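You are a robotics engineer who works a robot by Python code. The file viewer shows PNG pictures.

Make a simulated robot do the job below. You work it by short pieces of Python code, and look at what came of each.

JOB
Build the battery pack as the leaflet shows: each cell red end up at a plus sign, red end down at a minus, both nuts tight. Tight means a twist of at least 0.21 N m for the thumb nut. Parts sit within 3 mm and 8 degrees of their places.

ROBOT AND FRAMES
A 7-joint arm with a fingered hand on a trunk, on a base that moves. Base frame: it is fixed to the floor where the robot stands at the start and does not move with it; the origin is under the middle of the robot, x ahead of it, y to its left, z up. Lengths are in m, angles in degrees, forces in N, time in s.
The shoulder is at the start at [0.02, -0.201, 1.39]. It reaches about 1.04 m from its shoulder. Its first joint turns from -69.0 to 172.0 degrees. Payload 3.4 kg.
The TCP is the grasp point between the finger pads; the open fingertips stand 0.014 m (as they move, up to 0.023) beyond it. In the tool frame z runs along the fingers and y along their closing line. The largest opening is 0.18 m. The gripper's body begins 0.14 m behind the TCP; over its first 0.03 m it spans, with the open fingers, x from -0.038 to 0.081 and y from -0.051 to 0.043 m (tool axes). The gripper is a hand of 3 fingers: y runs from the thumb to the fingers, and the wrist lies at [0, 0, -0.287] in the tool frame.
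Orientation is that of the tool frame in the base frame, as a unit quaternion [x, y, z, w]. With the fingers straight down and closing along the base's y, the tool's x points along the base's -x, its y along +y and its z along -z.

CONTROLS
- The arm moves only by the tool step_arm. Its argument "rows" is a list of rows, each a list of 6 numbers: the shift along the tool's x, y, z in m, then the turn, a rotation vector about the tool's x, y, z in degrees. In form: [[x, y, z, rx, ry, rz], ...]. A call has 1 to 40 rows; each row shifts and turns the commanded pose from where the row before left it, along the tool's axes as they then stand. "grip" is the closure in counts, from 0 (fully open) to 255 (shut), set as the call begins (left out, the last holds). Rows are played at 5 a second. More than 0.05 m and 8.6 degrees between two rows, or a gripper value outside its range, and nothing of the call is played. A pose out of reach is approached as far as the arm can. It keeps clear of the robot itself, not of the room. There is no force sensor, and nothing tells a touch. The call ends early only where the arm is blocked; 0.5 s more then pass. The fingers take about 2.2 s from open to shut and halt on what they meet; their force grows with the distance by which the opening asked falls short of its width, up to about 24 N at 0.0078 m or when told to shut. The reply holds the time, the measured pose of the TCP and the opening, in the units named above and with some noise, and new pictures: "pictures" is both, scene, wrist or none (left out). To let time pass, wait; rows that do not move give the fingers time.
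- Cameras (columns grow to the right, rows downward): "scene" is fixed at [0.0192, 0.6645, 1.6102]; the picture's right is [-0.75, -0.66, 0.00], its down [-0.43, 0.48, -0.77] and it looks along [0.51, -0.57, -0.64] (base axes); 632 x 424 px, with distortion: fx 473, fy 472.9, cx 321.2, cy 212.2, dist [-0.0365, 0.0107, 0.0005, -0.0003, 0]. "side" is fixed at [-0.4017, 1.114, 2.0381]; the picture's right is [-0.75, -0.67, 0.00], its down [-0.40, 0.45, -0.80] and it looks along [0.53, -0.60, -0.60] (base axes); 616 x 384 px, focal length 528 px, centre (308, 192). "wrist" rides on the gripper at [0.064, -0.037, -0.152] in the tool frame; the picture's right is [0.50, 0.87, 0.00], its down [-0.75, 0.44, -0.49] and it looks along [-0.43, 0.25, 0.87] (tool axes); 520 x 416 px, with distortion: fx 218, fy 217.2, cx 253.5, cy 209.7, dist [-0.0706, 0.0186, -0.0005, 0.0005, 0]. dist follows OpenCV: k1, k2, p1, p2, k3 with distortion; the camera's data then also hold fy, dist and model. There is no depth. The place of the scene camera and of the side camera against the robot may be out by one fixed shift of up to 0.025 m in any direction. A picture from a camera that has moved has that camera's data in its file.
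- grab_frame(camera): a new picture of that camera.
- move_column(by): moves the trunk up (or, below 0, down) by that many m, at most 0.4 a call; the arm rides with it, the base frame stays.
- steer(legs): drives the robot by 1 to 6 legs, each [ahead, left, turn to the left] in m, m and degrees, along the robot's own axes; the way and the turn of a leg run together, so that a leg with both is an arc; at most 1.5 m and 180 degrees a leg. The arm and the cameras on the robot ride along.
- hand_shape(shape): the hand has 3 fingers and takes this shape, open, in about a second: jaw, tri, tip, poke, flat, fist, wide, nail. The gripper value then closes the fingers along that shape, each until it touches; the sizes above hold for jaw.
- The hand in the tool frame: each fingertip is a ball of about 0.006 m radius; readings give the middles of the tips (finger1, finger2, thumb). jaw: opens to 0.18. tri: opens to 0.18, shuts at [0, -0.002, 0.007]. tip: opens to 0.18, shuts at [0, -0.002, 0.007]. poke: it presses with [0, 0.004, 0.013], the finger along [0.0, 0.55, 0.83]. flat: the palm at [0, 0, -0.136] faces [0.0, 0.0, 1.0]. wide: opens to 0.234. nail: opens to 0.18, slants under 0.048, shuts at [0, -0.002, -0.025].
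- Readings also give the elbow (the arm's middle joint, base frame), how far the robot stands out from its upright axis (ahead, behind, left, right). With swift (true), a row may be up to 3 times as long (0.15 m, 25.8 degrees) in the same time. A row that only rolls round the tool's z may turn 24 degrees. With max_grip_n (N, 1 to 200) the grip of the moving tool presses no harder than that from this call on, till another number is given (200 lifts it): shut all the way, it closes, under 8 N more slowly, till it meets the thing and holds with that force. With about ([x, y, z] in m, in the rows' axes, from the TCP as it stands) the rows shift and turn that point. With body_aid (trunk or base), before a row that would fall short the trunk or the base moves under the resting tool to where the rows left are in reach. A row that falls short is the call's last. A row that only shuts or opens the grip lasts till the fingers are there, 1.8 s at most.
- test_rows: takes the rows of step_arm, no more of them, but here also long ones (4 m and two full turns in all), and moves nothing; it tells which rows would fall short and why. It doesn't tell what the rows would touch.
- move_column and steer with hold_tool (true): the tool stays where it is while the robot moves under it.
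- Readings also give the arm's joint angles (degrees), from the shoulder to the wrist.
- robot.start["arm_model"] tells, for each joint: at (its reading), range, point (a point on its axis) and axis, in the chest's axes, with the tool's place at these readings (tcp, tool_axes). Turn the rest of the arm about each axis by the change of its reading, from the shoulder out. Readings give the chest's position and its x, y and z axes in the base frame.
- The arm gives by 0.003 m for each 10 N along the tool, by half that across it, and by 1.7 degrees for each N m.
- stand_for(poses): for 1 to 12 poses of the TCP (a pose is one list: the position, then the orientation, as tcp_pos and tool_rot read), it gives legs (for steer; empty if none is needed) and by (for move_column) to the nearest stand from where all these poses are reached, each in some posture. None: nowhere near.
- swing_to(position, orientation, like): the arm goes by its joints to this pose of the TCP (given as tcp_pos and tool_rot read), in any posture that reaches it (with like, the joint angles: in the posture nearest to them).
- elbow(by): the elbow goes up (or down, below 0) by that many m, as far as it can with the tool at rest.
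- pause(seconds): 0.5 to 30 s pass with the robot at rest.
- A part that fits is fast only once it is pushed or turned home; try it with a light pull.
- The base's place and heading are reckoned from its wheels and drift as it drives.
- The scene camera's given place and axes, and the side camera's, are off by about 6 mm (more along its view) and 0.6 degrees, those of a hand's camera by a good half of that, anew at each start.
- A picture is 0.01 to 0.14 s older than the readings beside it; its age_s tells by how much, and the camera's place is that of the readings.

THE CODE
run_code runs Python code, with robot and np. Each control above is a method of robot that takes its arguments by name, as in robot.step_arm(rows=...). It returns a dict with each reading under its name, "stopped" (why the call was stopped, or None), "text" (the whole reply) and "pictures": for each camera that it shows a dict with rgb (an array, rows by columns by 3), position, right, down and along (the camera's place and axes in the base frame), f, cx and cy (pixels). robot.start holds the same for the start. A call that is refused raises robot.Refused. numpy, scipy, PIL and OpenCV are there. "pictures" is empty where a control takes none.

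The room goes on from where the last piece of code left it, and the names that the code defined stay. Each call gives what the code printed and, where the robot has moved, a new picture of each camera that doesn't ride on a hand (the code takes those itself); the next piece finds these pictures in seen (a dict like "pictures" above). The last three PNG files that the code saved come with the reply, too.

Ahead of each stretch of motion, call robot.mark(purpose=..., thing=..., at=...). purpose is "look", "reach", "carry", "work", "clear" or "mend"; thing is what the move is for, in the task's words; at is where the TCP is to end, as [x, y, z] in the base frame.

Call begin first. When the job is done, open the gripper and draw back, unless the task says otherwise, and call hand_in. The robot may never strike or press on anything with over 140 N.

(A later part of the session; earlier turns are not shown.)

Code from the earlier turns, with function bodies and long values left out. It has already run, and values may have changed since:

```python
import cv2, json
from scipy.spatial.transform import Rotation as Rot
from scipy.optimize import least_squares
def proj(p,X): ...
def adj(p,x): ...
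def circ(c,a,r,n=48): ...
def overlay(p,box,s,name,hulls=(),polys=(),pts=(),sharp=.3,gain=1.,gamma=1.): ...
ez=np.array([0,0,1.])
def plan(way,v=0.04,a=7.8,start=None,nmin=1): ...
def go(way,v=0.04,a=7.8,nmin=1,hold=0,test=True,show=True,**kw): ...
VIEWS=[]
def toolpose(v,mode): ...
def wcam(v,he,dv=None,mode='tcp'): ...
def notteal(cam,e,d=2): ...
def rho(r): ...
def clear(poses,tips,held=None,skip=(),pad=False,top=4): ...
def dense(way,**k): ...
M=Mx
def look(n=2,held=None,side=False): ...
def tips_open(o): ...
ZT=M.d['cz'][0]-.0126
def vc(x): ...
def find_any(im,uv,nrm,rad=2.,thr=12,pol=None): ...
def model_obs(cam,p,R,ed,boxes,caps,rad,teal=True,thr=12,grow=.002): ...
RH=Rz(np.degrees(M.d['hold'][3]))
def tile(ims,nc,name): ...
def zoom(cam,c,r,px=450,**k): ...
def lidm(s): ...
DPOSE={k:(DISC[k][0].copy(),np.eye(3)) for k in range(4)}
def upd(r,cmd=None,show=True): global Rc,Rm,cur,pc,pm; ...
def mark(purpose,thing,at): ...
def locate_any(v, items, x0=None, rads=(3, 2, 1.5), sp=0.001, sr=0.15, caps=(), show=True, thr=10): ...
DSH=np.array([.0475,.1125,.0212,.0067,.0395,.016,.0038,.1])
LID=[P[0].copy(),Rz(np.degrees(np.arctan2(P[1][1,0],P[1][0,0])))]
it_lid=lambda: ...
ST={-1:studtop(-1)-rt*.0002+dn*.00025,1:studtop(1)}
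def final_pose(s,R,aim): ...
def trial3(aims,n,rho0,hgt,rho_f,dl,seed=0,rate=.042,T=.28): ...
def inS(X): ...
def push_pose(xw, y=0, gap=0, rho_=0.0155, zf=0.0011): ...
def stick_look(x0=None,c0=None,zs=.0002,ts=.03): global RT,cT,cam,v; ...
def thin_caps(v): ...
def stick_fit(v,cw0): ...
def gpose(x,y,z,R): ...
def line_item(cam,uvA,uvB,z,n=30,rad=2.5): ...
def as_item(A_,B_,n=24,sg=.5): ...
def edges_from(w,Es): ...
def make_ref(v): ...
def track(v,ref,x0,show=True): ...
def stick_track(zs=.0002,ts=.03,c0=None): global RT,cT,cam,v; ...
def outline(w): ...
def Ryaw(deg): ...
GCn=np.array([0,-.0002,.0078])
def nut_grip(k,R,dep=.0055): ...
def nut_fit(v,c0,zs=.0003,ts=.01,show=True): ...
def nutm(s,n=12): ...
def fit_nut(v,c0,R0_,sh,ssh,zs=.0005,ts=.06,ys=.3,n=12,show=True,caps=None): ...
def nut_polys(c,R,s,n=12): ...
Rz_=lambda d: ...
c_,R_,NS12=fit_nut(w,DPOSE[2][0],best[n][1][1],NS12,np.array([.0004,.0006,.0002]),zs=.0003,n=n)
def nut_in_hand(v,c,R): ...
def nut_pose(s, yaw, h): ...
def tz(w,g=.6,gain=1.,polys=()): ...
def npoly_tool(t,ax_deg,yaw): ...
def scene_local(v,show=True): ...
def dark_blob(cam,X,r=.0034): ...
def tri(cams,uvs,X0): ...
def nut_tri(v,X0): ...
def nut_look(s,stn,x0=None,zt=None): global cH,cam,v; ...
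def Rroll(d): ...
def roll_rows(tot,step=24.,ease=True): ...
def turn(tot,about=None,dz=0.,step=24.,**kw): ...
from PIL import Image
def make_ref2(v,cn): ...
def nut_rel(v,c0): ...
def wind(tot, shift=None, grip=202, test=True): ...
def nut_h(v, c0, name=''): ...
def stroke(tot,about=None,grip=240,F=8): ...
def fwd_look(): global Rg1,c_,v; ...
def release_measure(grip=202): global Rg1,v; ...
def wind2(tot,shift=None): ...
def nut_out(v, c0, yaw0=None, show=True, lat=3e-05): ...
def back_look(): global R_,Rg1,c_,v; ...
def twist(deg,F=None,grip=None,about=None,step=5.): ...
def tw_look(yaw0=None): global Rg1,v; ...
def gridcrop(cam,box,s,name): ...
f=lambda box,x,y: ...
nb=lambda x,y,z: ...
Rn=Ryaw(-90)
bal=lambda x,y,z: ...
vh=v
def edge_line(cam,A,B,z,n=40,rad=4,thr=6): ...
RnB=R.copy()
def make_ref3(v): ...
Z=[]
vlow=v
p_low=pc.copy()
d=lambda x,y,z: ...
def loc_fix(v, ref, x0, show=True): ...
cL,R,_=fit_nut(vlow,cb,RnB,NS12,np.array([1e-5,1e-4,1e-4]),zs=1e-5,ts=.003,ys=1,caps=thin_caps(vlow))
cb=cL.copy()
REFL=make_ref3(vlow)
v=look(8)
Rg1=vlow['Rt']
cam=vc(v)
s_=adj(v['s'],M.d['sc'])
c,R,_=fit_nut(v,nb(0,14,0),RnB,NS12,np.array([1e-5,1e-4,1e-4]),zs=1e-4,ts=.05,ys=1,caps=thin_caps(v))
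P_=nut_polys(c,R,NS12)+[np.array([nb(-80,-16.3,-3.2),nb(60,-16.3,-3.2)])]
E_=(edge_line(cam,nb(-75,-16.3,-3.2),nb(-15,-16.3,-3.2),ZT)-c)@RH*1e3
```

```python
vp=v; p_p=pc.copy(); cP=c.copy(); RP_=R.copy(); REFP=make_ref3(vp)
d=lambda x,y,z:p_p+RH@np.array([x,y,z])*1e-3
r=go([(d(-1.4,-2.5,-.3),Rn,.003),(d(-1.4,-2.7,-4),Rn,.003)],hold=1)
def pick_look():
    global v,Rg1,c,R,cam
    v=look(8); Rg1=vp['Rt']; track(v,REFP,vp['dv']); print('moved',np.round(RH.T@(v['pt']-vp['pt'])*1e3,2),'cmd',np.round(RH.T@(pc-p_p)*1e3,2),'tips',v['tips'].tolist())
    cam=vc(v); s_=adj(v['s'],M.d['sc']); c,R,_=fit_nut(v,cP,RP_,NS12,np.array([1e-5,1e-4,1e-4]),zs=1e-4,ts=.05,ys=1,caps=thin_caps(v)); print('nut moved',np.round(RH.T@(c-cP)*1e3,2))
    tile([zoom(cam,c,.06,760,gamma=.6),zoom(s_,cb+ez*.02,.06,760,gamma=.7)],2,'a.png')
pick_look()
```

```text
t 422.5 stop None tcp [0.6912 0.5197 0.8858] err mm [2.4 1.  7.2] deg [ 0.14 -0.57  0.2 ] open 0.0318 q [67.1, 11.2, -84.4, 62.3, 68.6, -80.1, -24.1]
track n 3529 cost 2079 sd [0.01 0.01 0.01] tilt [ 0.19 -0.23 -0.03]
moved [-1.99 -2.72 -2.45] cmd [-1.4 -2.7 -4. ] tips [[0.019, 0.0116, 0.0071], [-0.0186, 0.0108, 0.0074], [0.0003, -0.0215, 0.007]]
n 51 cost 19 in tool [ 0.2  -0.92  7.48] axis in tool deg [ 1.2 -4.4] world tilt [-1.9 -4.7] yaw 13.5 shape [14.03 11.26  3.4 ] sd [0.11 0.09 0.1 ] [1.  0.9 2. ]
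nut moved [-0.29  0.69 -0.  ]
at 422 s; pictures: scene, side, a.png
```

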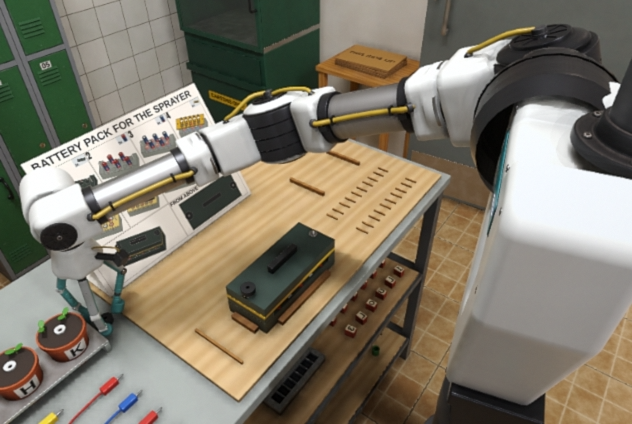

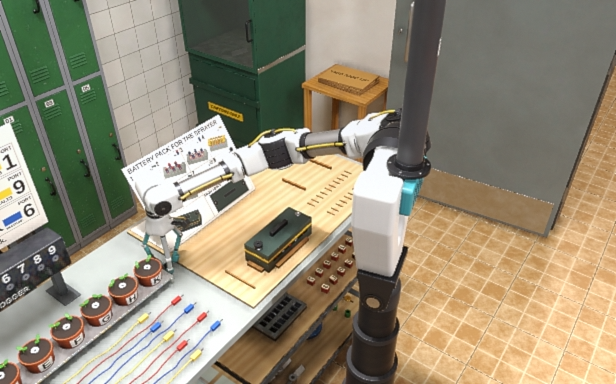

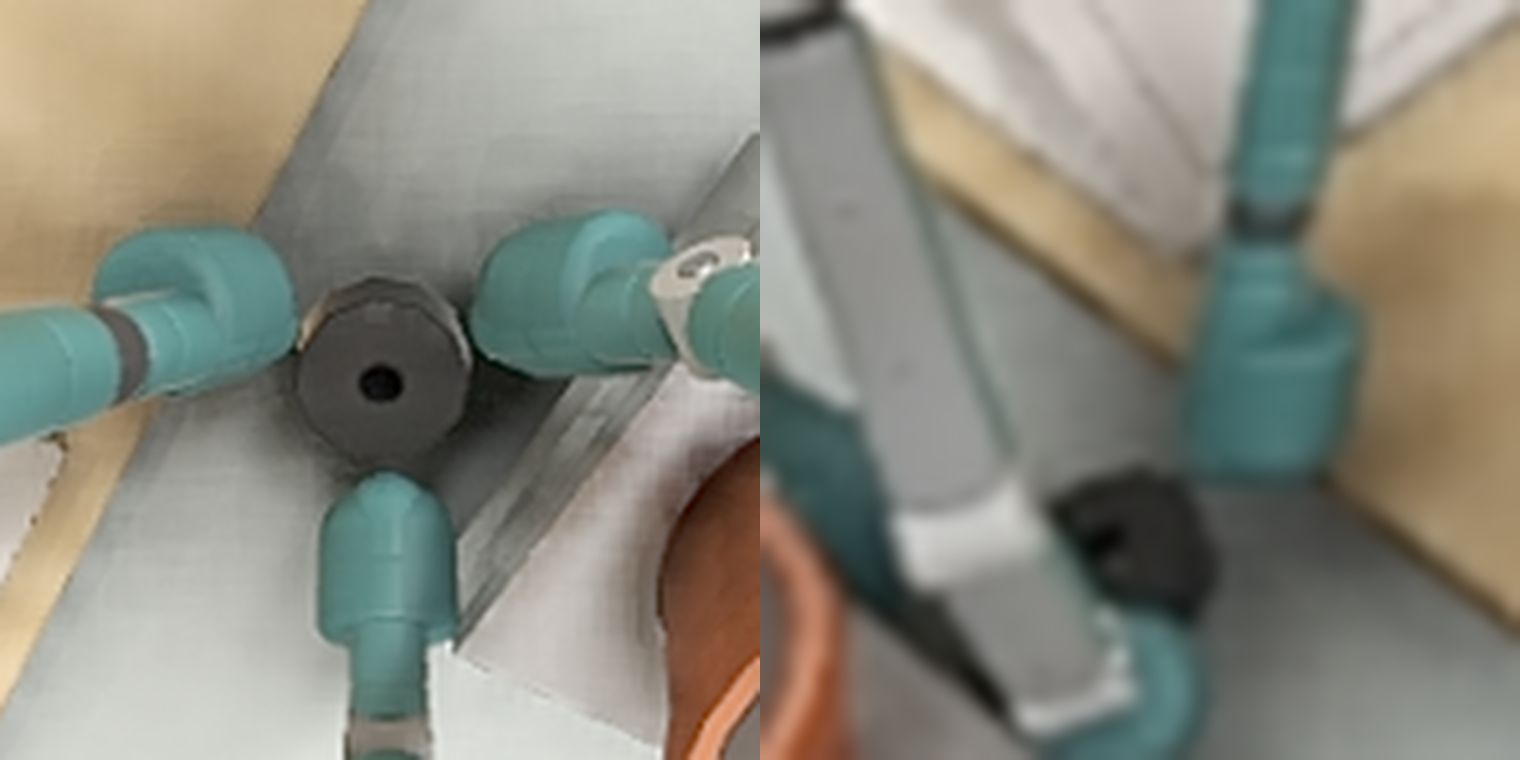

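```python
vq=v
for w in (vh,vlow,vp,vq): print(w['t'],'cam',np.round(np.array(w['w']['position'])*1e3,1),'tcp',np.round(w['p']*1e3,1),'cmd z %.1f'%(w['pc'][2]*1e3),'q',w['q'])
for w in (vh,vlow,vp,vq):
    try: print(np.round(toolpose(w,'fk')[0]*1e3,1))
    except Exception as e: print(e)
X,n,uv=REFP; L=(X-cb)@RH*1e3
for nm,k in [('all',L[:,0]<1e9),('no leaflet',L[:,1]>-20),('tray+edge',(L[:,1]>-20)&((L[:,1]<-10)|(L[:,0]>-65)))]:
    w=dict(vq); loc_fix(w,(X[k],n[k],uv[k]),vp['dv']); print(nm,'fixed turn: moved',np.round(RH.T@(w['pt']-vp['pt'])*1e3,2)); Rg1=vp['Rt']; track(w,(X[k],n[k],uv[k]),vp['dv']); print('   free: moved',np.round(RH.T@(w['pt']-vp['pt'])*1e3,2))
Image.fromarray(overlay(vc(vq),(0,0,520,416),2,'tmp.jpg',pts=[X[::6]])).save('a.png')
```

```text
418.5 cam [ 633.5  457.8 1074. ] tcp [693.6 507.  922.7] cmd z 919.4 q [69.7, 14.9, -83.6, 68.5, 70.5, -83.5, -22.2]
419.8 cam [ 635.1  456.6 1039.5] tcp [693.9 503.8 889.3] cmd z 884.4 q [67.3, 13.5, -84.4, 64.8, 69.0, -80.4, -23.9]
421.4 cam [ 632.4  473.2 1037.7] tcp [693.3 521.2 885.7] cmd z 882.6 q [67.4, 10.7, -84.4, 61.4, 68.9, -80.2, -24.3]
422.5 cam [ 630.8  470.1 1035. ] tcp [691.2 519.7 885.8] cmd z 878.6 q [67.1, 11.2, -84.4, 62.3, 68.6, -80.1, -24.1]
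[695.5 500.9 922.8]
[697.1 499.7 888.3]
[694.4 516.2 886.5]
[692.9 513.5 883.9]
n 3525 cost 2377 dv [-0.85 -1.67 -2.85]
all fixed turn: moved [-2.27 -2.71 -2.56]
track n 3529 cost 2079 sd [0.01 0.01 0.01] tilt [ 0.19 -0.23 -0.03]
   free: moved [-1.99 -2.72 -2.45]
n 1492 cost 614 dv [-0.73 -1.75 -2.62]
no leaflet fixed turn: moved [-2.16 -2.8  -2.34]
track n 1439 cost 901 sd [0.03 0.02 0.07] tilt [-0.16  0.4   0.04]
   free: moved [-1.58 -2.58 -3.06]
n 360 cost 97 dv [-0.45 -1.7  -2.74]
tray+edge fixed turn: moved [-1.87 -2.77 -2.45]
track n 360 cost 91 sd [0.03 0.06 0.11] tilt [ 0.07 -0.14 -0.01]
   free: moved [-1.79 -2.66 -2.67]
at 422 s; pictures: a.png
```

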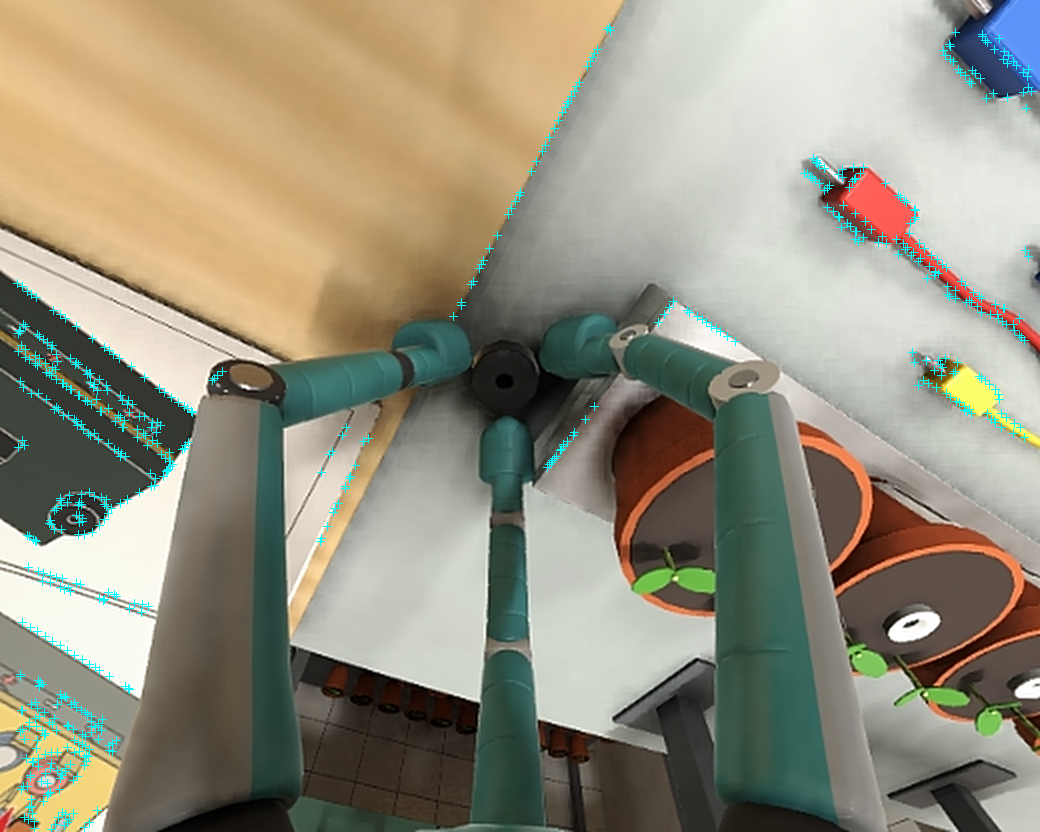

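```python
def tealmap(w):
    im=w['w']['rgbf']; return np.clip(((im[...,1]+im[...,2])/2-im[...,0])/(im.mean(2)+20)*3,0,1).astype(np.float32)
def fshift(a,b,box):
    A=tealmap(a)[box[1]:box[3],box[0]:box[2]]; B=tealmap(b)[box[1]:box[3],box[0]:box[2]]
    W_=np.eye(2,3,dtype=np.float32); cc,W_=cv2.findTransformECC(A,B,W_,cv2.MOTION_TRANSLATION,(3,200,1e-6),None,3); return np.round(W_[:,2],2)
for a,b in ((vlow,vp),(vp,vq)):
    print([ (nm,fshift(a,b,bx)) for nm,bx in (('thumb pad',(190,152,240,192)),('thumb link',(135,165,200,205)),('f1',(266,150,312,192)),('f2',(235,204,272,250)))])
tile([overlay(vc(w),(180,140,330,260),5,'tmp.jpg',gamma=.7) for w in (vp,vq)],2,'a.png')
```

```text
[('thumb pad', array([-0.12, -0.41], dtype=float32)), ('thumb link', array([-0.46, -0.45], dtype=float32)), ('f1', array([-0.2 , -0.16], dtype=float32)), ('f2', array([ 0.02, -0.17], dtype=float32))]
[('thumb pad', array([-0.04,  0.03], dtype=float32)), ('thumb link', array([0.03, 0.11], dtype=float32)), ('f1', array([0.05, 0.06], dtype=float32)), ('f2', array([0.02, 0.03], dtype=float32))]
at 422 s; pictures: a.png
```

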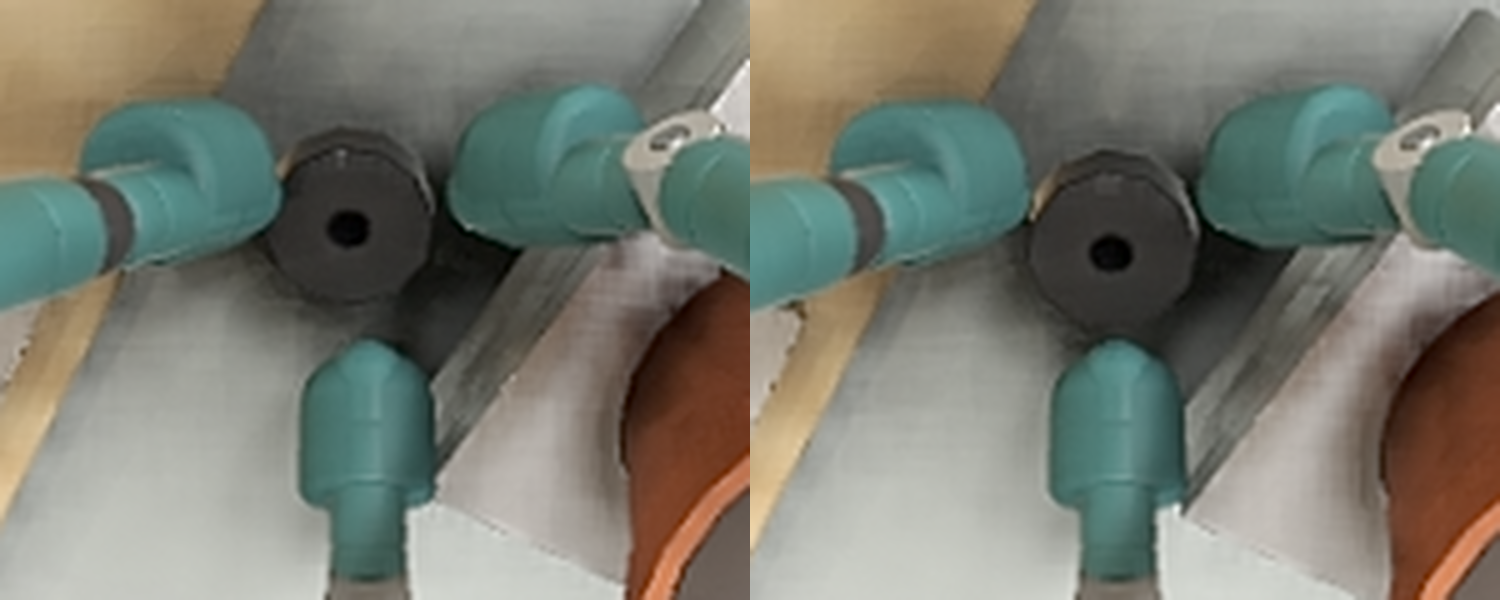

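```python
r=go([(d(-1.4,-2.7,-8.5),Rn,.003)],hold=1)
k=(L[:,1]>-20)&((L[:,1]<-10)|(L[:,0]>-65)); REFP=(X[k],n[k],uv[k])
pick_look(); vr=v; print(np.round(np.array(v['w']['position'])*1e3,1))
print([ (nm,fshift(vq,vr,bx)) for nm,bx in (('thumb pad',(190,152,240,192)),('thumb link',(135,165,200,205)),('f1',(266,150,312,192)),('f2',(235,204,272,250)))])
```

```text
t 423.1 stop None tcp [0.6912 0.5184 0.8807] err mm [ 2.4 -0.3  6.6] deg [ 0.14 -0.57  0.08] open 0.0316 q [66.8, 11.0, -84.5, 61.8, 68.5, -79.7, -24.3]
track n 358 cost 89 sd [0.03 0.04 0.11] tilt [ 0.02 -0.09 -0.03]
moved [-1.89 -2.85 -6.74] cmd [-1.4 -2.7 -8.5] tips [[0.019, 0.0116, 0.0071], [-0.0186, 0.0108, 0.0074], [0.0003, -0.0215, 0.007]]
n 51 cost 17 in tool [ 0.24 -0.75  3.19] axis in tool deg [ 1.3 -4.4] world tilt [-1.8 -4.6] yaw 15.8 shape [14.03 11.25  3.39] sd [0.11 0.09 0.1 ] [1.  0.9 2.1]
nut moved [-0.28  0.7  -0.  ]
[ 631.2  471.3 1031. ]
[('thumb pad', array([0.13, 0.13], dtype=float32)), ('thumb link', array([0.1, 0.1], dtype=float32)), ('f1', array([ 0.04, -0.01], dtype=float32)), ('f2', array([0.02, 0.08], dtype=float32))]
at 423 s; pictures: scene, side, a.png
```

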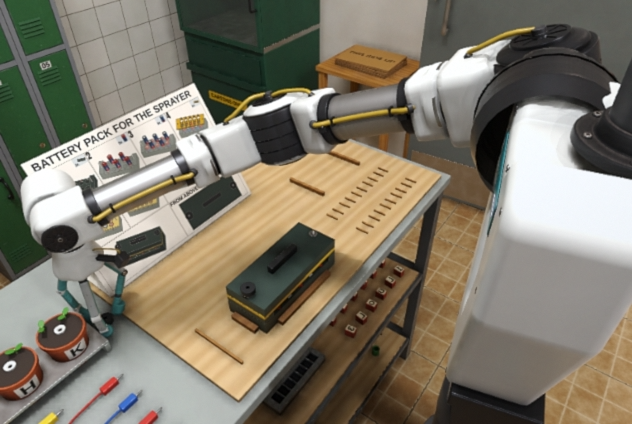

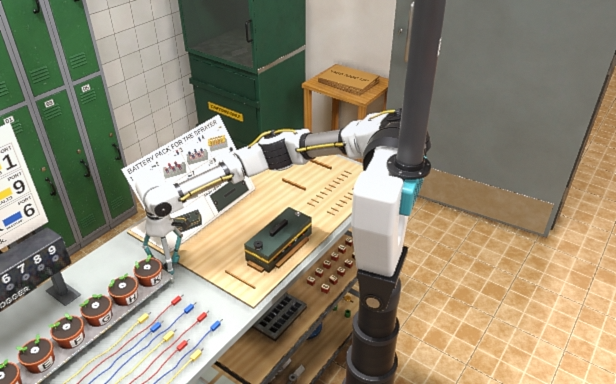

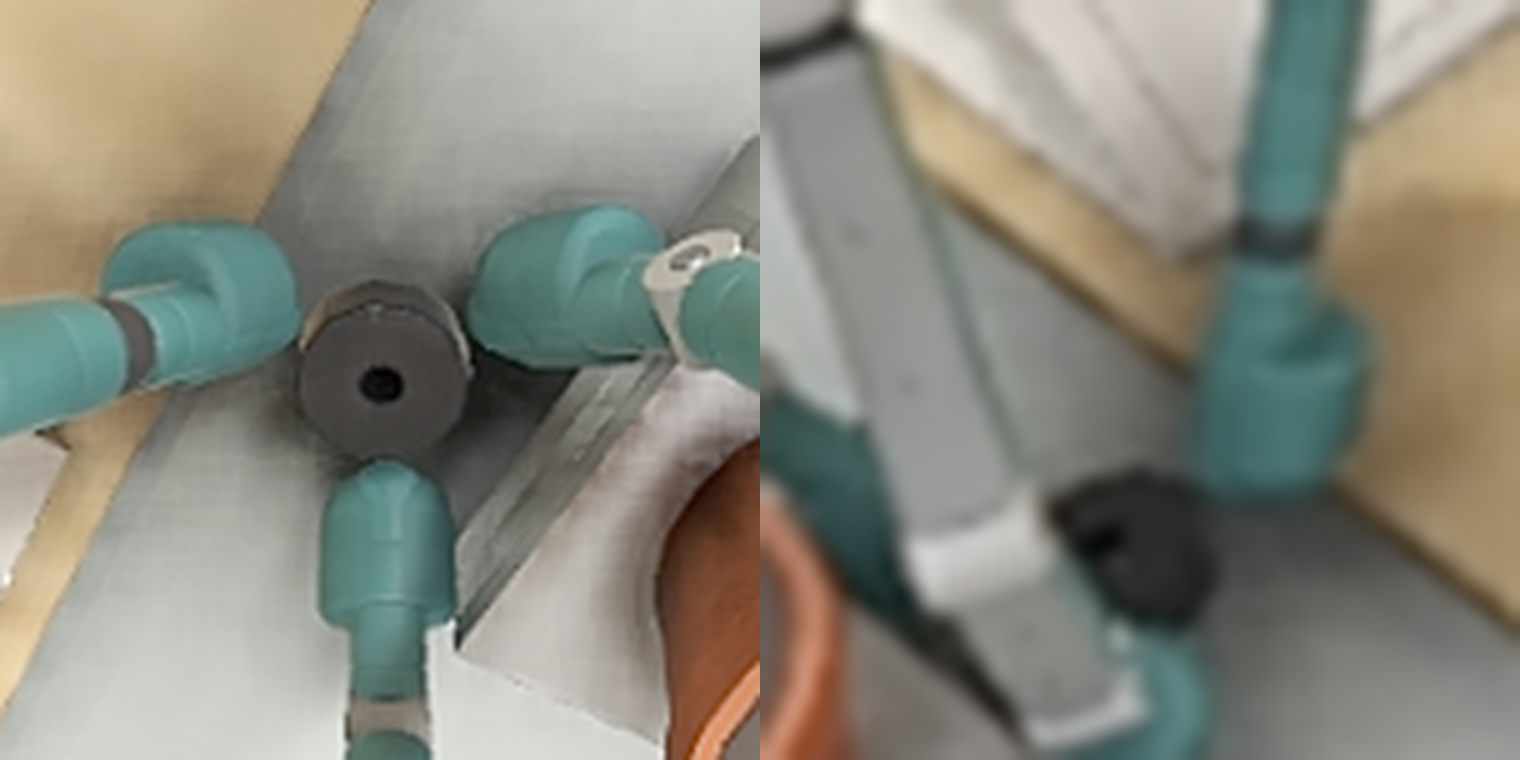

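```python
r=robot.step_arm(rows=[[0]*6]*2,grip=240,max_grip_n=8); upd(r,(pc,Rc))
pick_look(); vg=v
c2,R2_,_=fit_nut(v,c,R,NS12,np.array([1e-5,1e-4,1e-4]),zs=.002,ts=.06,ys=1,caps=thin_caps(v))
tile([zoom(cam,c,.03,600,gamma=.5),zoom(cam,c,.03,600,gamma=.5,polys=nut_polys(c2,R2_,NS12))],2,'b.png')
```

```text
t 424.1 stop None tcp [0.6914 0.5195 0.88  ] err mm [2.6 0.8 5.9] deg [ 0.14 -0.57  0.2 ] open 0.0243 q [66.7, 11.1, -84.5, 61.8, 68.4, -79.6, -24.3]
track n 355 cost 82 sd [0.03 0.04 0.11] tilt [ 0.12 -0.09 -0.  ]
moved [-2.08 -3.12 -7.95] cmd [-1.4 -2.7 -8.5] tips [[0.0152, 0.0093, 0.0072], [-0.0153, 0.0082, 0.0061], [-0.0004, -0.0169, 0.0072]]
n 40 cost 7 in tool [0.51 0.39 1.99] axis in tool deg [ 1.4 -0.6] world tilt [-1.9 -1. ] yaw 20.5 shape [14.03 11.25  3.4 ] sd [0.11 0.1  0.1 ] [1.6 1.3 3. ]
nut moved [-0.76  1.56 -0.01]
n 40 cost 8 in tool [-0.03  0.77  3.53] axis in tool deg [2.1 0.8] world tilt [-2.7  0.5] yaw 23.1 shape [14.03 11.26  3.41] sd [0.52 0.38 1.35] [1.7 1.6 3.3]
at 424 s; pictures: scene, side, a.png, b.png
```

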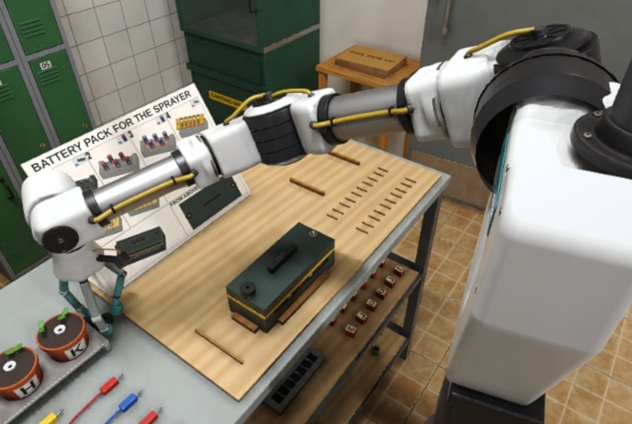

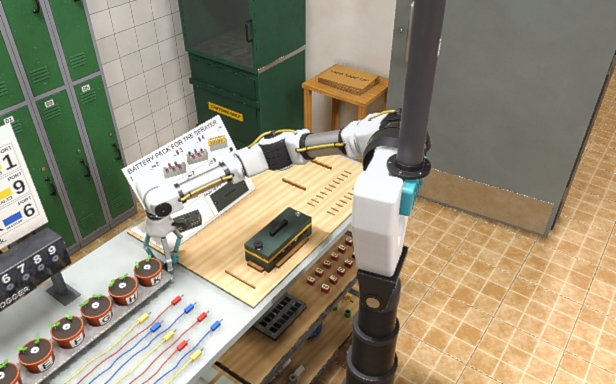

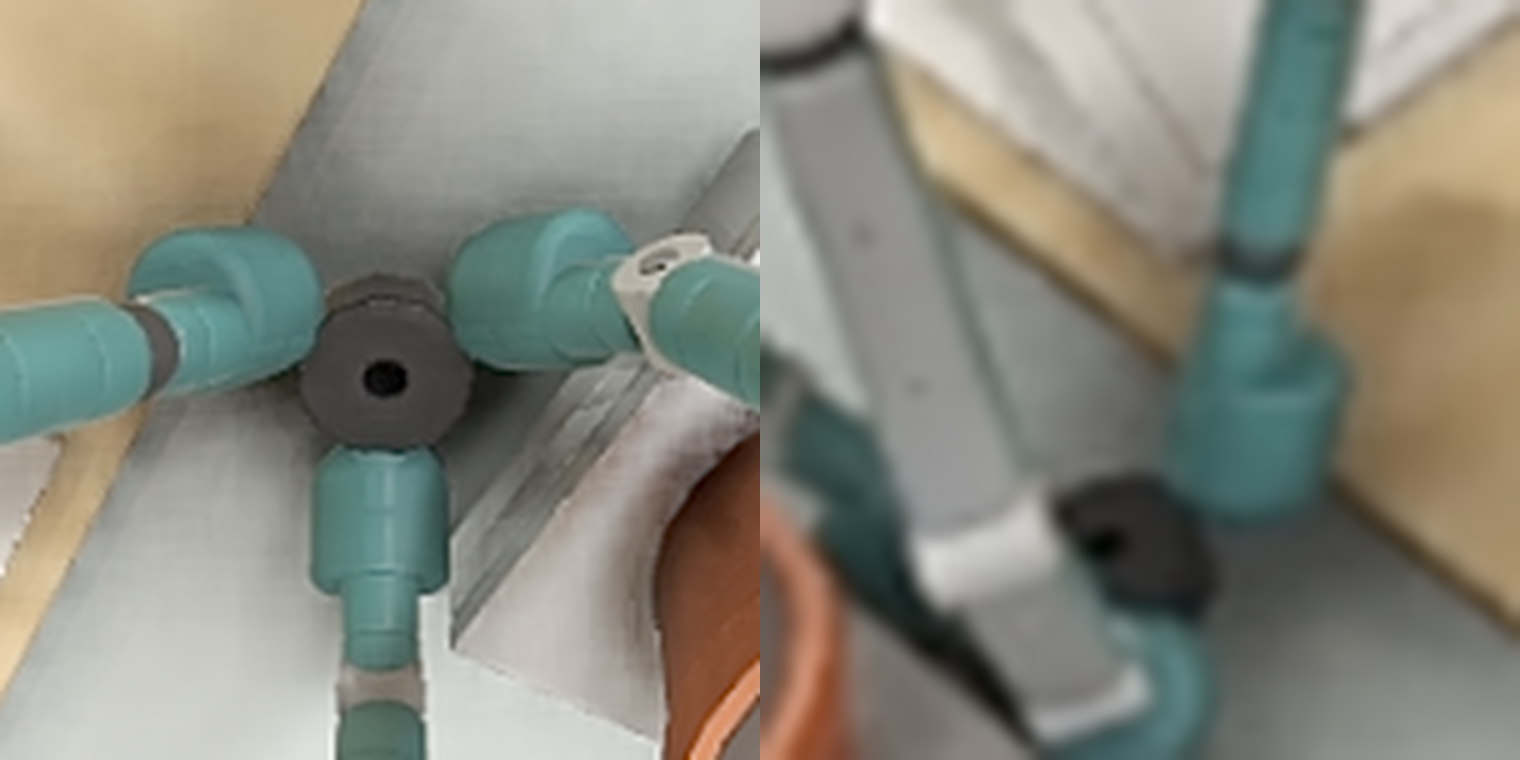

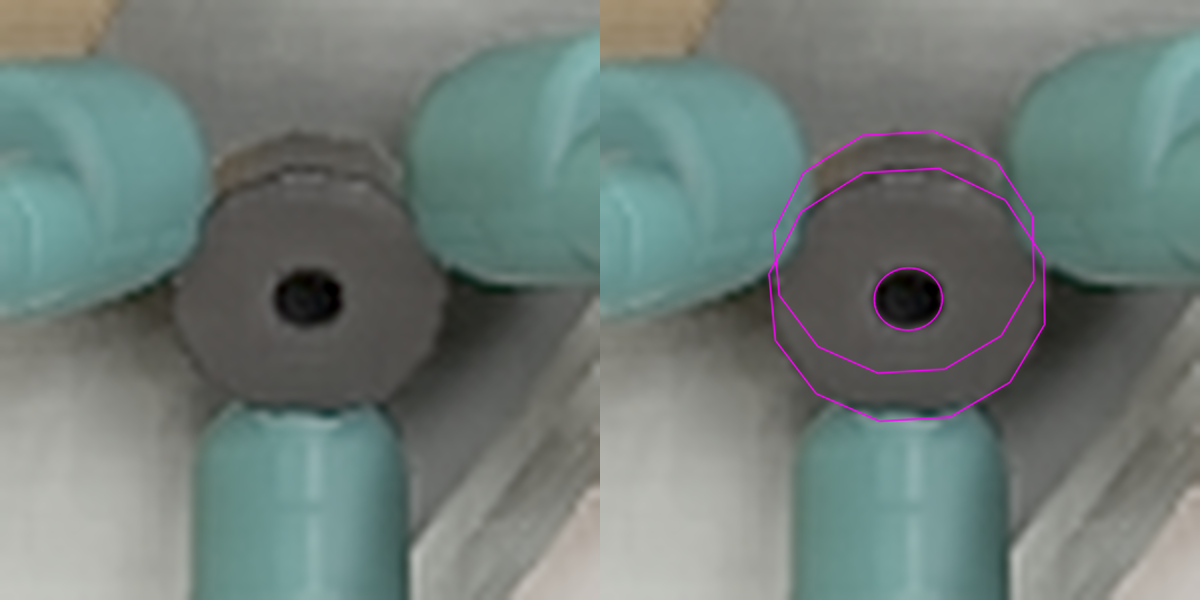

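```python
NT=np.array([.0002,.0006,.0027]); NA=np.array([0,0,-1.]); NR=v['Rt'].T@Rot.from_rotvec([0,0,np.radians(22)]).as_matrix()
def carry(yaw,h=.014):
    p1,R1=nut_pose(-1,yaw,h); p0=pc.copy()
    return [(p0+ez*.008,Rn,.008),(p0+ez*.035+RH@np.array([-.001,-.002,0]),Rn,.02),(p0+ez*.095+RH@np.array([-.04,-.04,0]),Ryaw(-80)),
            (p0+(p1-p0)*[.5,.5,0]+ez*.14,Ryaw(-80+(yaw+80)*.45)),(p1+(p0-p1)*[.08,.08,0]+ez*.028,Ryaw(yaw-12)),(p1,R1,.015)]
for yaw in (40,48,54,60,66):
    way=carry(yaw); rows,pp,RR=plan(way); t=robot.test_rows(rows=rows); t2=robot.test_rows(rows=rows+[[0,0,.016,0,0,0]]+[[0,0,0,0,0,335/4]]*4)
    print(yaw,len(rows),t['text'][:150].replace('\n',' '),'|',t2['text'][:200].replace('\n',' '))
way=carry(50); D_=dense(way); print(clear(D_[6:],tips_open(.026),skip=('nut3',),top=7))
```

```text
40 22 every row is in reach fingertips at the last pose, as now bent (base frame): [[0.504, 0.109, 0.979], [0.483, 0.131, 0.978], [0.511, 0.138, 0.979]] | every row is in reach fingertips at the last pose, as now bent (base frame): [[0.51, 0.112, 0.963], [0.483, 0.123, 0.962], [0.505, 0.142, 0.963]]
48 23 every row is in reach fingertips at the last pose, as now bent (base frame): [[0.506, 0.11, 0.979], [0.482, 0.129, 0.979], [0.509, 0.14, 0.979]] | every row is in reach fingertips at the last pose, as now bent (base frame): [[0.512, 0.114, 0.963], [0.483, 0.121, 0.963], [0.503, 0.143, 0.963]]
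54 23 every row is in reach fingertips at the last pose, as now bent (base frame): [[0.508, 0.11, 0.979], [0.482, 0.127, 0.978], [0.508, 0.14, 0.979]] | every row is in reach fingertips at the last pose, as now bent (base frame): [[0.513, 0.115, 0.963], [0.484, 0.119, 0.962], [0.501, 0.143, 0.963]]
60 24 every row is in reach fingertips at the last pose, as now bent (base frame): [[0.509, 0.112, 0.979], [0.482, 0.125, 0.978], [0.506, 0.141, 0.979]] | every row is in reach fingertips at the last pose, as now bent (base frame): [[0.514, 0.117, 0.963], [0.484, 0.118, 0.962], [0.499, 0.143, 0.963]]
66 25 every row is in reach fingertips at the last pose, as now bent (base frame): [[0.511, 0.113, 0.979], [0.483, 0.123, 0.978], [0.505, 0.142, 0.979]] | every row is in reach fingertips at the last pose, as now bent (base frame): [[0.515, 0.119, 0.963], [0.485, 0.116, 0.962], [0.498, 0.143, 0.963]]
[('board', np.float64(14.2), 0), ('pot', np.float64(15.4), 0), ('tray', np.float64(15.6), 0), ('stud-1', np.float64(23.9), 62), ('table', np.float64(26.0), 0), ('lid', np.float64(27.7), 62), ('seedling', np.float64(29.1), 3)]
at 424 s; pictures: scene, side
```

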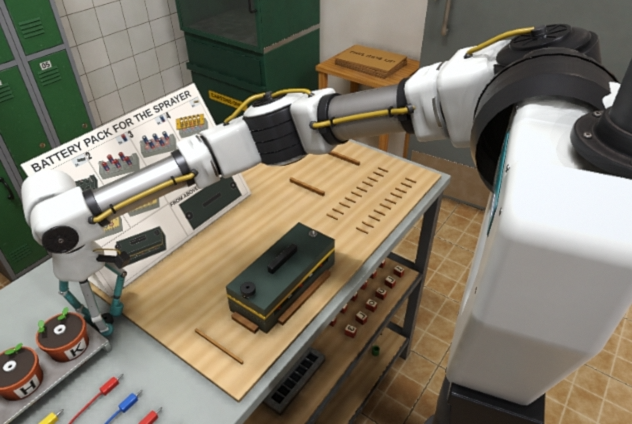

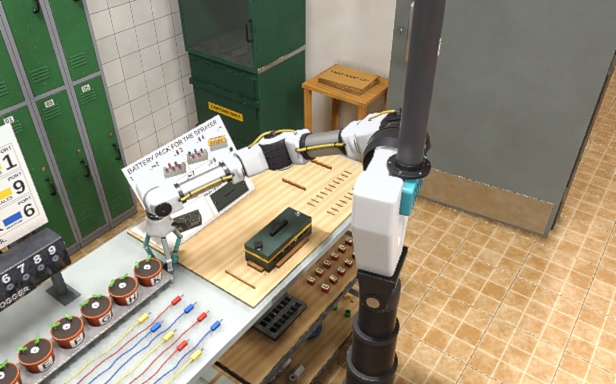

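```python
way=carry(54); DPOSE.pop(3,None); mark('carry','second thumb nut',nut_pose(-1,54,-.002)[0])
r=go(way,hold=1); print(r["joints allow a turn about the tool's z of"],r['fingertips'])
v=look(8); c0=v['p']+v['R']@NT
locate_any(v,[it_lid()],thr=8,sp=.002,sr=.2,rads=(5,3,2,1.5,1.3),caps=[(c0-ez*.004,c0-ez*.008,.0155)]); cam=vc(v); vH=v
X0=v['pt']+v['Rt']@NT; Xn,s_=nut_tri(v,X0)
for y0 in (0,10,20): c2,R2_,_=fit_nut(v,X0,v['Rt']@NR@Rot.from_rotvec([0,0,np.radians(y0)]).as_matrix(),NS12,np.array([1e-5,1e-4,1e-4]),zs=.002,ts=.06,ys=1,caps=thin_caps(v))
P_=nut_polys(X0,v['Rt']@NR,NS12)+[circ(ST[-1],ez,.003),circ(np.r_[ST[-1][:2],LID[0][2]+.0015],ez,.009)]
tile([zoom(cam,X0-ez*.012,.035,520,gamma=.55),zoom(cam,X0-ez*.012,.035,520,gamma=.55,polys=P_),zoom(s_,X0-ez*.02,.04,520,gamma=.6,polys=P_)],3,'a.png')
Image.fromarray(np.clip(v['w']['rgbf'],0,255).astype(np.uint8)).resize((1040,832),Image.LANCZOS).save('b.png')
```

```text
t 429.4 stop None tcp [0.4997 0.1305 0.9859] err mm [ 1.  -0.1  1.2] deg [ 0.35 -0.45 -0.04] open 0.0243 q [65.6, 82.1, -87.9, 139.3, 70.2, -78.2, -160.5]
[330.0, -10.0] [[0.0152, 0.0093, 0.0072], [-0.0147, 0.0095, 0.0068], [-0.0004, -0.0169, 0.0072]]
loc n [146] cost 64 dv [ 0.1 -0.  -0.5] [-0.06  0.59  0.17] sd [0.17 0.16 0.4 ] true-cmd [ 1.1 -0.1  0.7]
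scene shift [-0.   -0.52 -3.59] n 237 cost 86
hole in tool [0.94 1.75 1.56] miss mm [ 1.12  0.83 -1.31  0.5 ]
n 43 cost 18 in tool [-0.01  0.9   3.22] axis in tool deg [-1.1 -0. ] world tilt [-0.8  0.4] yaw 11.4 shape [14.03 11.24  3.45] sd [0.54 0.08 1.15] [1.2 0.7 1.4]
n 42 cost 18 in tool [0.19 0.93 2.8 ] axis in tool deg [-0.9  0.5] world tilt [-0.9 -0.2] yaw 2.3 shape [14.03 11.25  3.46] sd [0.54 0.07 1.14] [1.1 0.7 1.4]
n 41 cost 18 in tool [-0.01  0.92  3.06] axis in tool deg [-1.9 -0.5] world tilt [-1.1  1.2] yaw 6.5 shape [14.03 11.25  3.44] sd [0.54 0.08 1.15] [1.2 0.6 1.3]
at 429 s; pictures: scene, side, a.png, b.png
```

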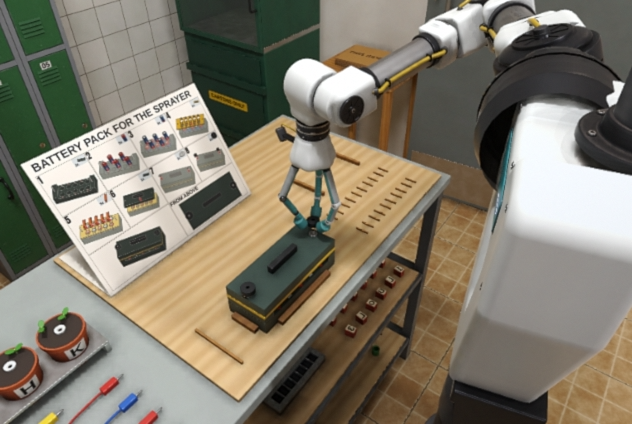

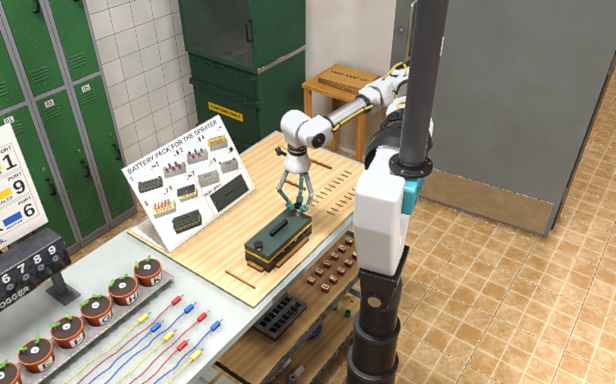

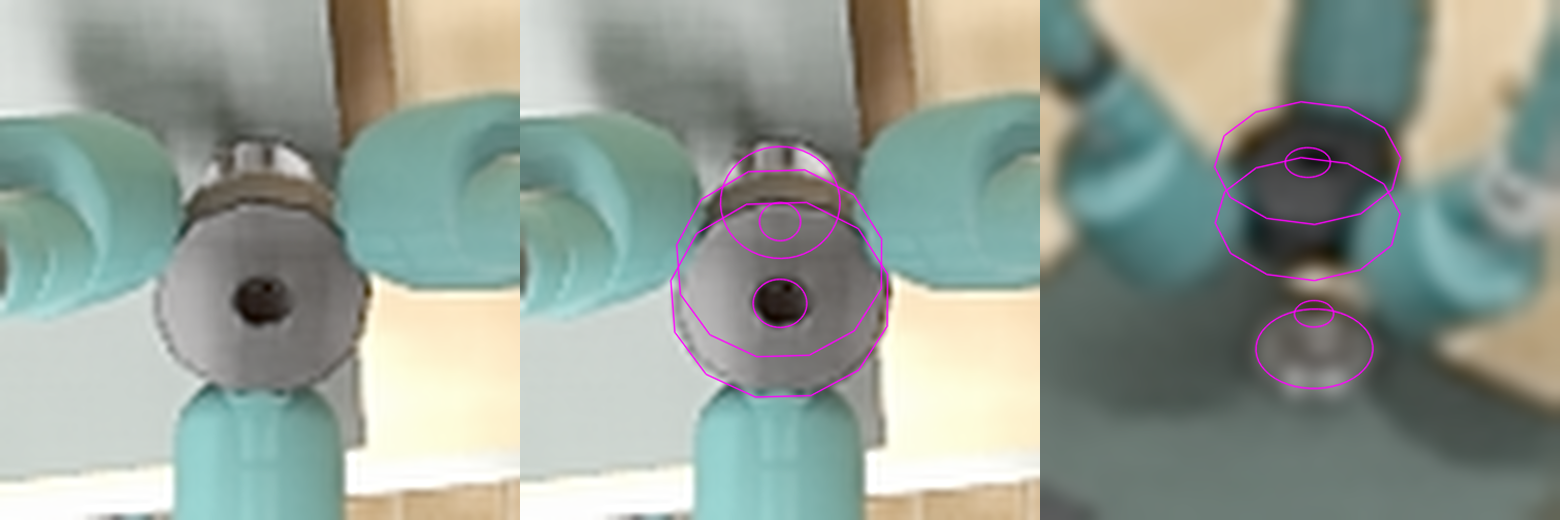

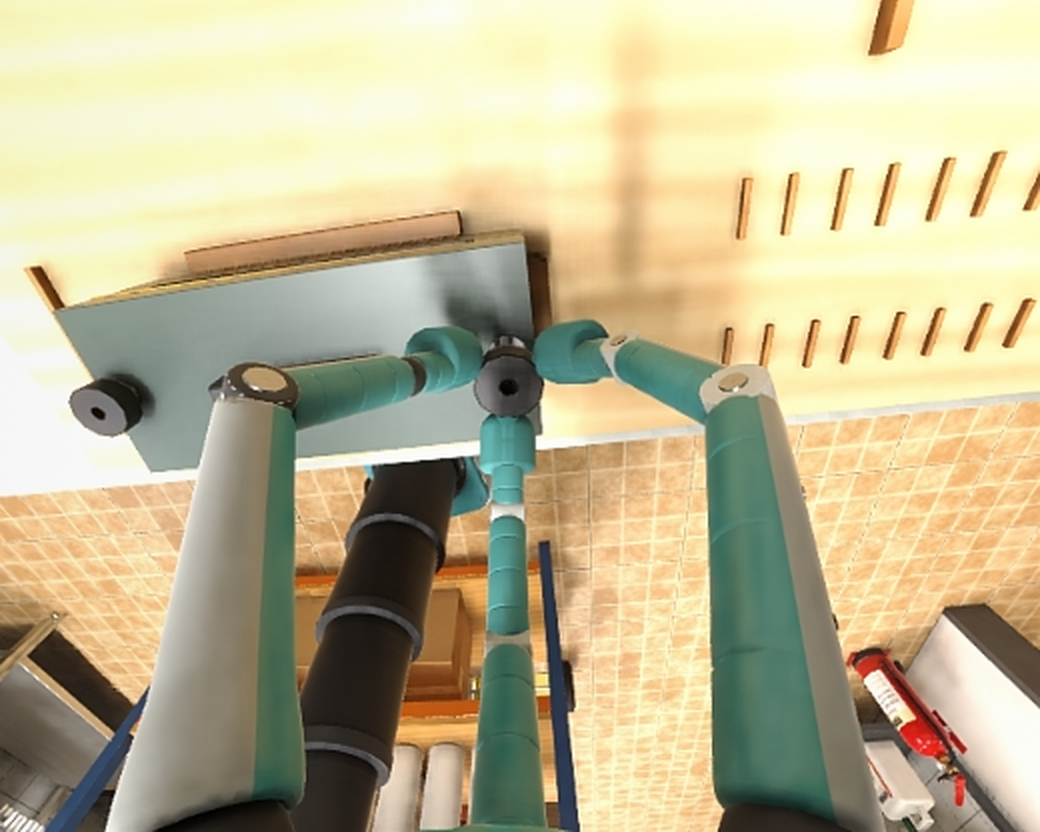

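```python
for i in range(150,len(VIEWS)): print(i,VIEWS[i]['t'],np.round(VIEWS[i]['p'],3),end=' | ')
wa=[w for w in VIEWS if 350<w['t']<357 and w['p'][1]>.42]; wb=[w for w in VIEWS if 418<w['t']<425]
print(len(wa),len(wb))
Ia=np.mean([w['s']['rgbf'] for w in wa],0); Ib=np.mean([w['s']['rgbf'] for w in wb],0)
sa=dict(adj(wa[0]['s'],M.d['sc']),rgbf=Ia); sb=dict(sa,rgbf=Ib)
box=(280,210,350,280)
df=np.clip(128+4*(Ib*Ia.mean()/Ib.mean()-Ia),0,255)
tile([overlay(sa,box,8,'tmp.jpg',gamma=.7),overlay(sb,box,8,'tmp.jpg',gamma=.7),overlay(dict(sa,rgbf=df),box,8,'tmp.jpg')],3,'a.png')
Image.fromarray(overlay(dict(sa,rgbf=df),(210,200,360,345),6,'tmp.jpg')).save('b.png')
```

```text
150 321.4 [0.5   0.132 0.958] | 151 322.5 [0.5   0.133 0.959] | 152 326.6 [0.456 0.412 0.906] | 153 327.6 [0.453 0.412 0.893] | 154 329.2 [0.439 0.411 0.892] | 155 330.9 [0.425 0.41  0.891] | 156 332.8 [0.427 0.411 0.885] | 157 333.9 [0.426 0.409 0.887] | 158 335.2 [0.426 0.41  0.887] | 159 336.1 [0.426 0.408 0.889] | 160 337.0 [0.425 0.41  0.889] | 161 337.9 [0.425 0.409 0.888] | 162 338.7 [0.425 0.409 0.888] | 163 339.7 [0.424 0.409 0.893] | 164 340.7 [0.424 0.41  0.894] | 165 342.7 [0.48  0.328 0.969] | 166 343.8 [0.479 0.329 0.963] | 167 344.9 [0.48  0.328 0.958] | 168 347.3 [0.481 0.328 0.977] | 169 351.3 [0.597 0.428 0.897] | 170 353.5 [0.599 0.425 0.889] | 171 357.9 [0.483 0.331 0.977] | 172 357.9 [0.483 0.331 0.977] | 173 358.7 [0.481 0.332 0.968] | 174 359.6 [0.482 0.332 0.967] | 175 364.7 [0.482 0.333 0.965] | 176 364.7 [0.482 0.333 0.965] | 177 365.1 [0.48  0.332 0.964] | 178 370.0 [0.481 0.33  0.97 ] | 179 374.8 [0.48  0.33  0.968] | 180 380.4 [0.48  0.33  0.969] | 181 385.2 [0.482 0.33  0.968] | 182 390.9 [0.482 0.329 0.966] | 183 395.6 [0.482 0.33  0.965] | 184 395.6 [0.482 0.33  0.965] |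 185 398.0 [0.481 0.33  0.967] | 186 401.8 [0.481 0.329 0.966] | 187 406.3 [0.483 0.331 0.965] | 188 406.3 [0.483 0.331 0.965] | 189 407.7 [0.481 0.33  0.966] | 190 410.6 [0.481 0.33  0.965] | 191 412.9 [0.482 0.328 0.963] | 192 414.2 [0.48  0.329 0.964] | 193 414.2 [0.48  0.329 0.964] | 194 415.9 [0.482 0.329 0.965] | 195 418.5 [0.694 0.507 0.923] | 196 419.8 [0.694 0.504 0.889] | 197 421.4 [0.693 0.521 0.886] | 198 422.5 [0.691 0.52  0.886] | 199 423.1 [0.691 0.518 0.881] | 200 424.1 [0.691 0.519 0.88 ] | 201 429.4 [0.5   0.131 0.986] | 2 6
at 429 s; pictures: a.png, b.png
```

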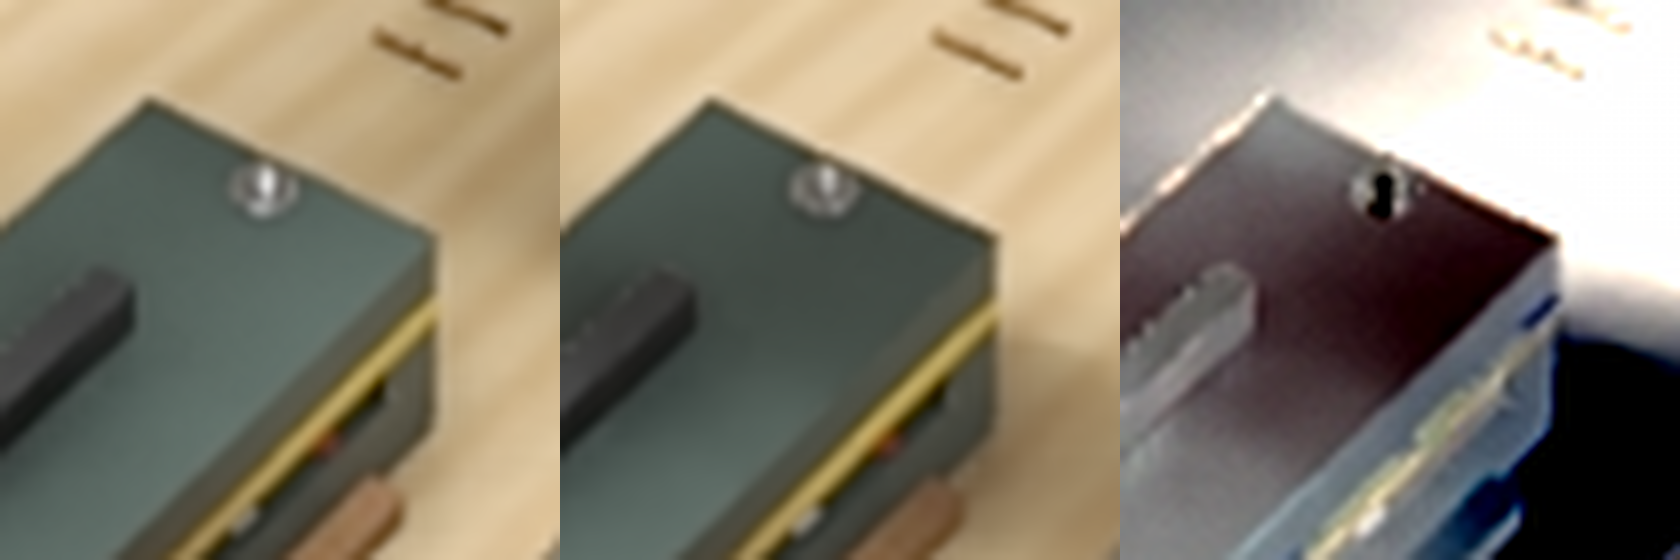

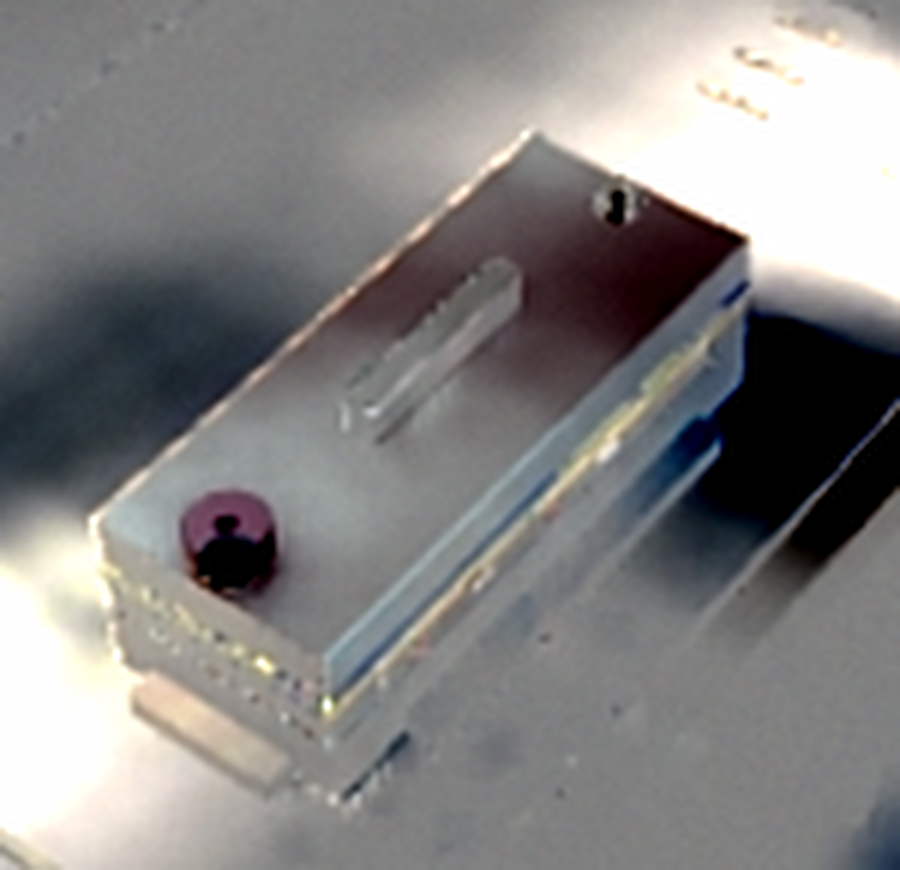

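```python
def lid_in(cam,x0=np.zeros(3),caps=()):
    ed,bx=lidm(DSH); x=np.array(x0); un=lambda x:(LID[0]+np.r_[x[:2],0],Rot.from_rotvec([0,0,x[2]]).as_matrix()@LID[1])
    for rad in (2.5,1.5,1.2):
        p,R=un(x); m,e,n=model_obs(cam,p,R,ed,bx,list(caps),rad,thr=12)
        def rs(y):
            p,R=un(y); return rho(((proj(cam,p+ed[0][m]@R.T)-e)*n).sum(1)/.3)
        o=least_squares(rs,x+1e-7,x_scale=[1e-4,1e-4,1e-3]); x=o.x
    p,R=un(x); return x,m.sum(),o.cost,p+R@[0,-.1,0],p+R@[0,.1,0]
cp=[(ST[1],ST[1]+ez*.008,.02),(ST[-1],ST[-1],.012)]
for nm,cm in (('before',sa),('after',sb)):
    x,n_,co,a,b=lid_in(cm,caps=cp); print(nm,np.round(x[:2]*1e3,2),'%.2f deg'%np.degrees(x[2]),n_,'%.0f'%co,'end -1',np.round(a*1e3,2),'end +1',np.round(b*1e3,2))
def eshift(A,B,box):
    f_=lambda I:(lambda g:(g-cv2.GaussianBlur(g,(0,0),2.5))/cv2.GaussianBlur(g,(0,0),2.5))(I.mean(2).astype(np.float32))[box[1]:box[3],box[0]:box[2]]
    W_=np.eye(2,3,dtype=np.float32); cc,W_=cv2.findTransformECC(f_(A),f_(B),W_,cv2.MOTION_TRANSLATION,(3,200,1e-6),None,1); return np.round(W_[:,2],3),round(cc,3)
for nm,bx in (('ticks',(322,195,360,222)),('lid far corner',(288,216,306,232)),('washer',(307,228,320,240)),('lid right corner',(326,233,340,246)),('holder corner',(328,256,340,268)),('lid left corner',(220,278,236,292)),('holder near corner',(258,324,276,338))): print(nm,eshift(Ia,Ib,bx))
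print([ (i,w['t']) for i,w in enumerate(VIEWS) if np.linalg.norm(w['p'][:2]-ST[-1][:2])<.03])
```

```text
before [ 0.26 -0.36] -0.26 deg 189 73 end -1 [499.74 129.45 943.82] end +1 [480.78 328.55 943.82]
after [-0.16 -0.42] -0.12 deg 182 80 end -1 [499.57 129.42 943.82] end +1 [480.13 328.48 943.82]
ticks (array([ 0.048, -0.04 ], dtype=float32), 0.993)
lid far corner (array([0.173, 0.119], dtype=float32), 0.993)
washer (array([0.168, 0.076], dtype=float32), 0.878)
lid right corner (array([-0.101,  0.11 ], dtype=float32), 0.906)
holder corner (array([0.171, 0.385], dtype=float32), 0.962)
lid left corner (array([0.308, 0.137], dtype=float32), 0.977)
holder near corner (array([0.252, 0.059], dtype=float32), 0.989)
[(75, 194.9), (76, 196.0), (77, 197.2), (78, 198.1), (79, 200.4), (146, 316.9), (147, 318.2), (148, 319.0), (149, 320.1), (150, 321.4), (151, 322.5), (201, 429.4)]
at 429 s; pictures: none, as the robot has not moved
```

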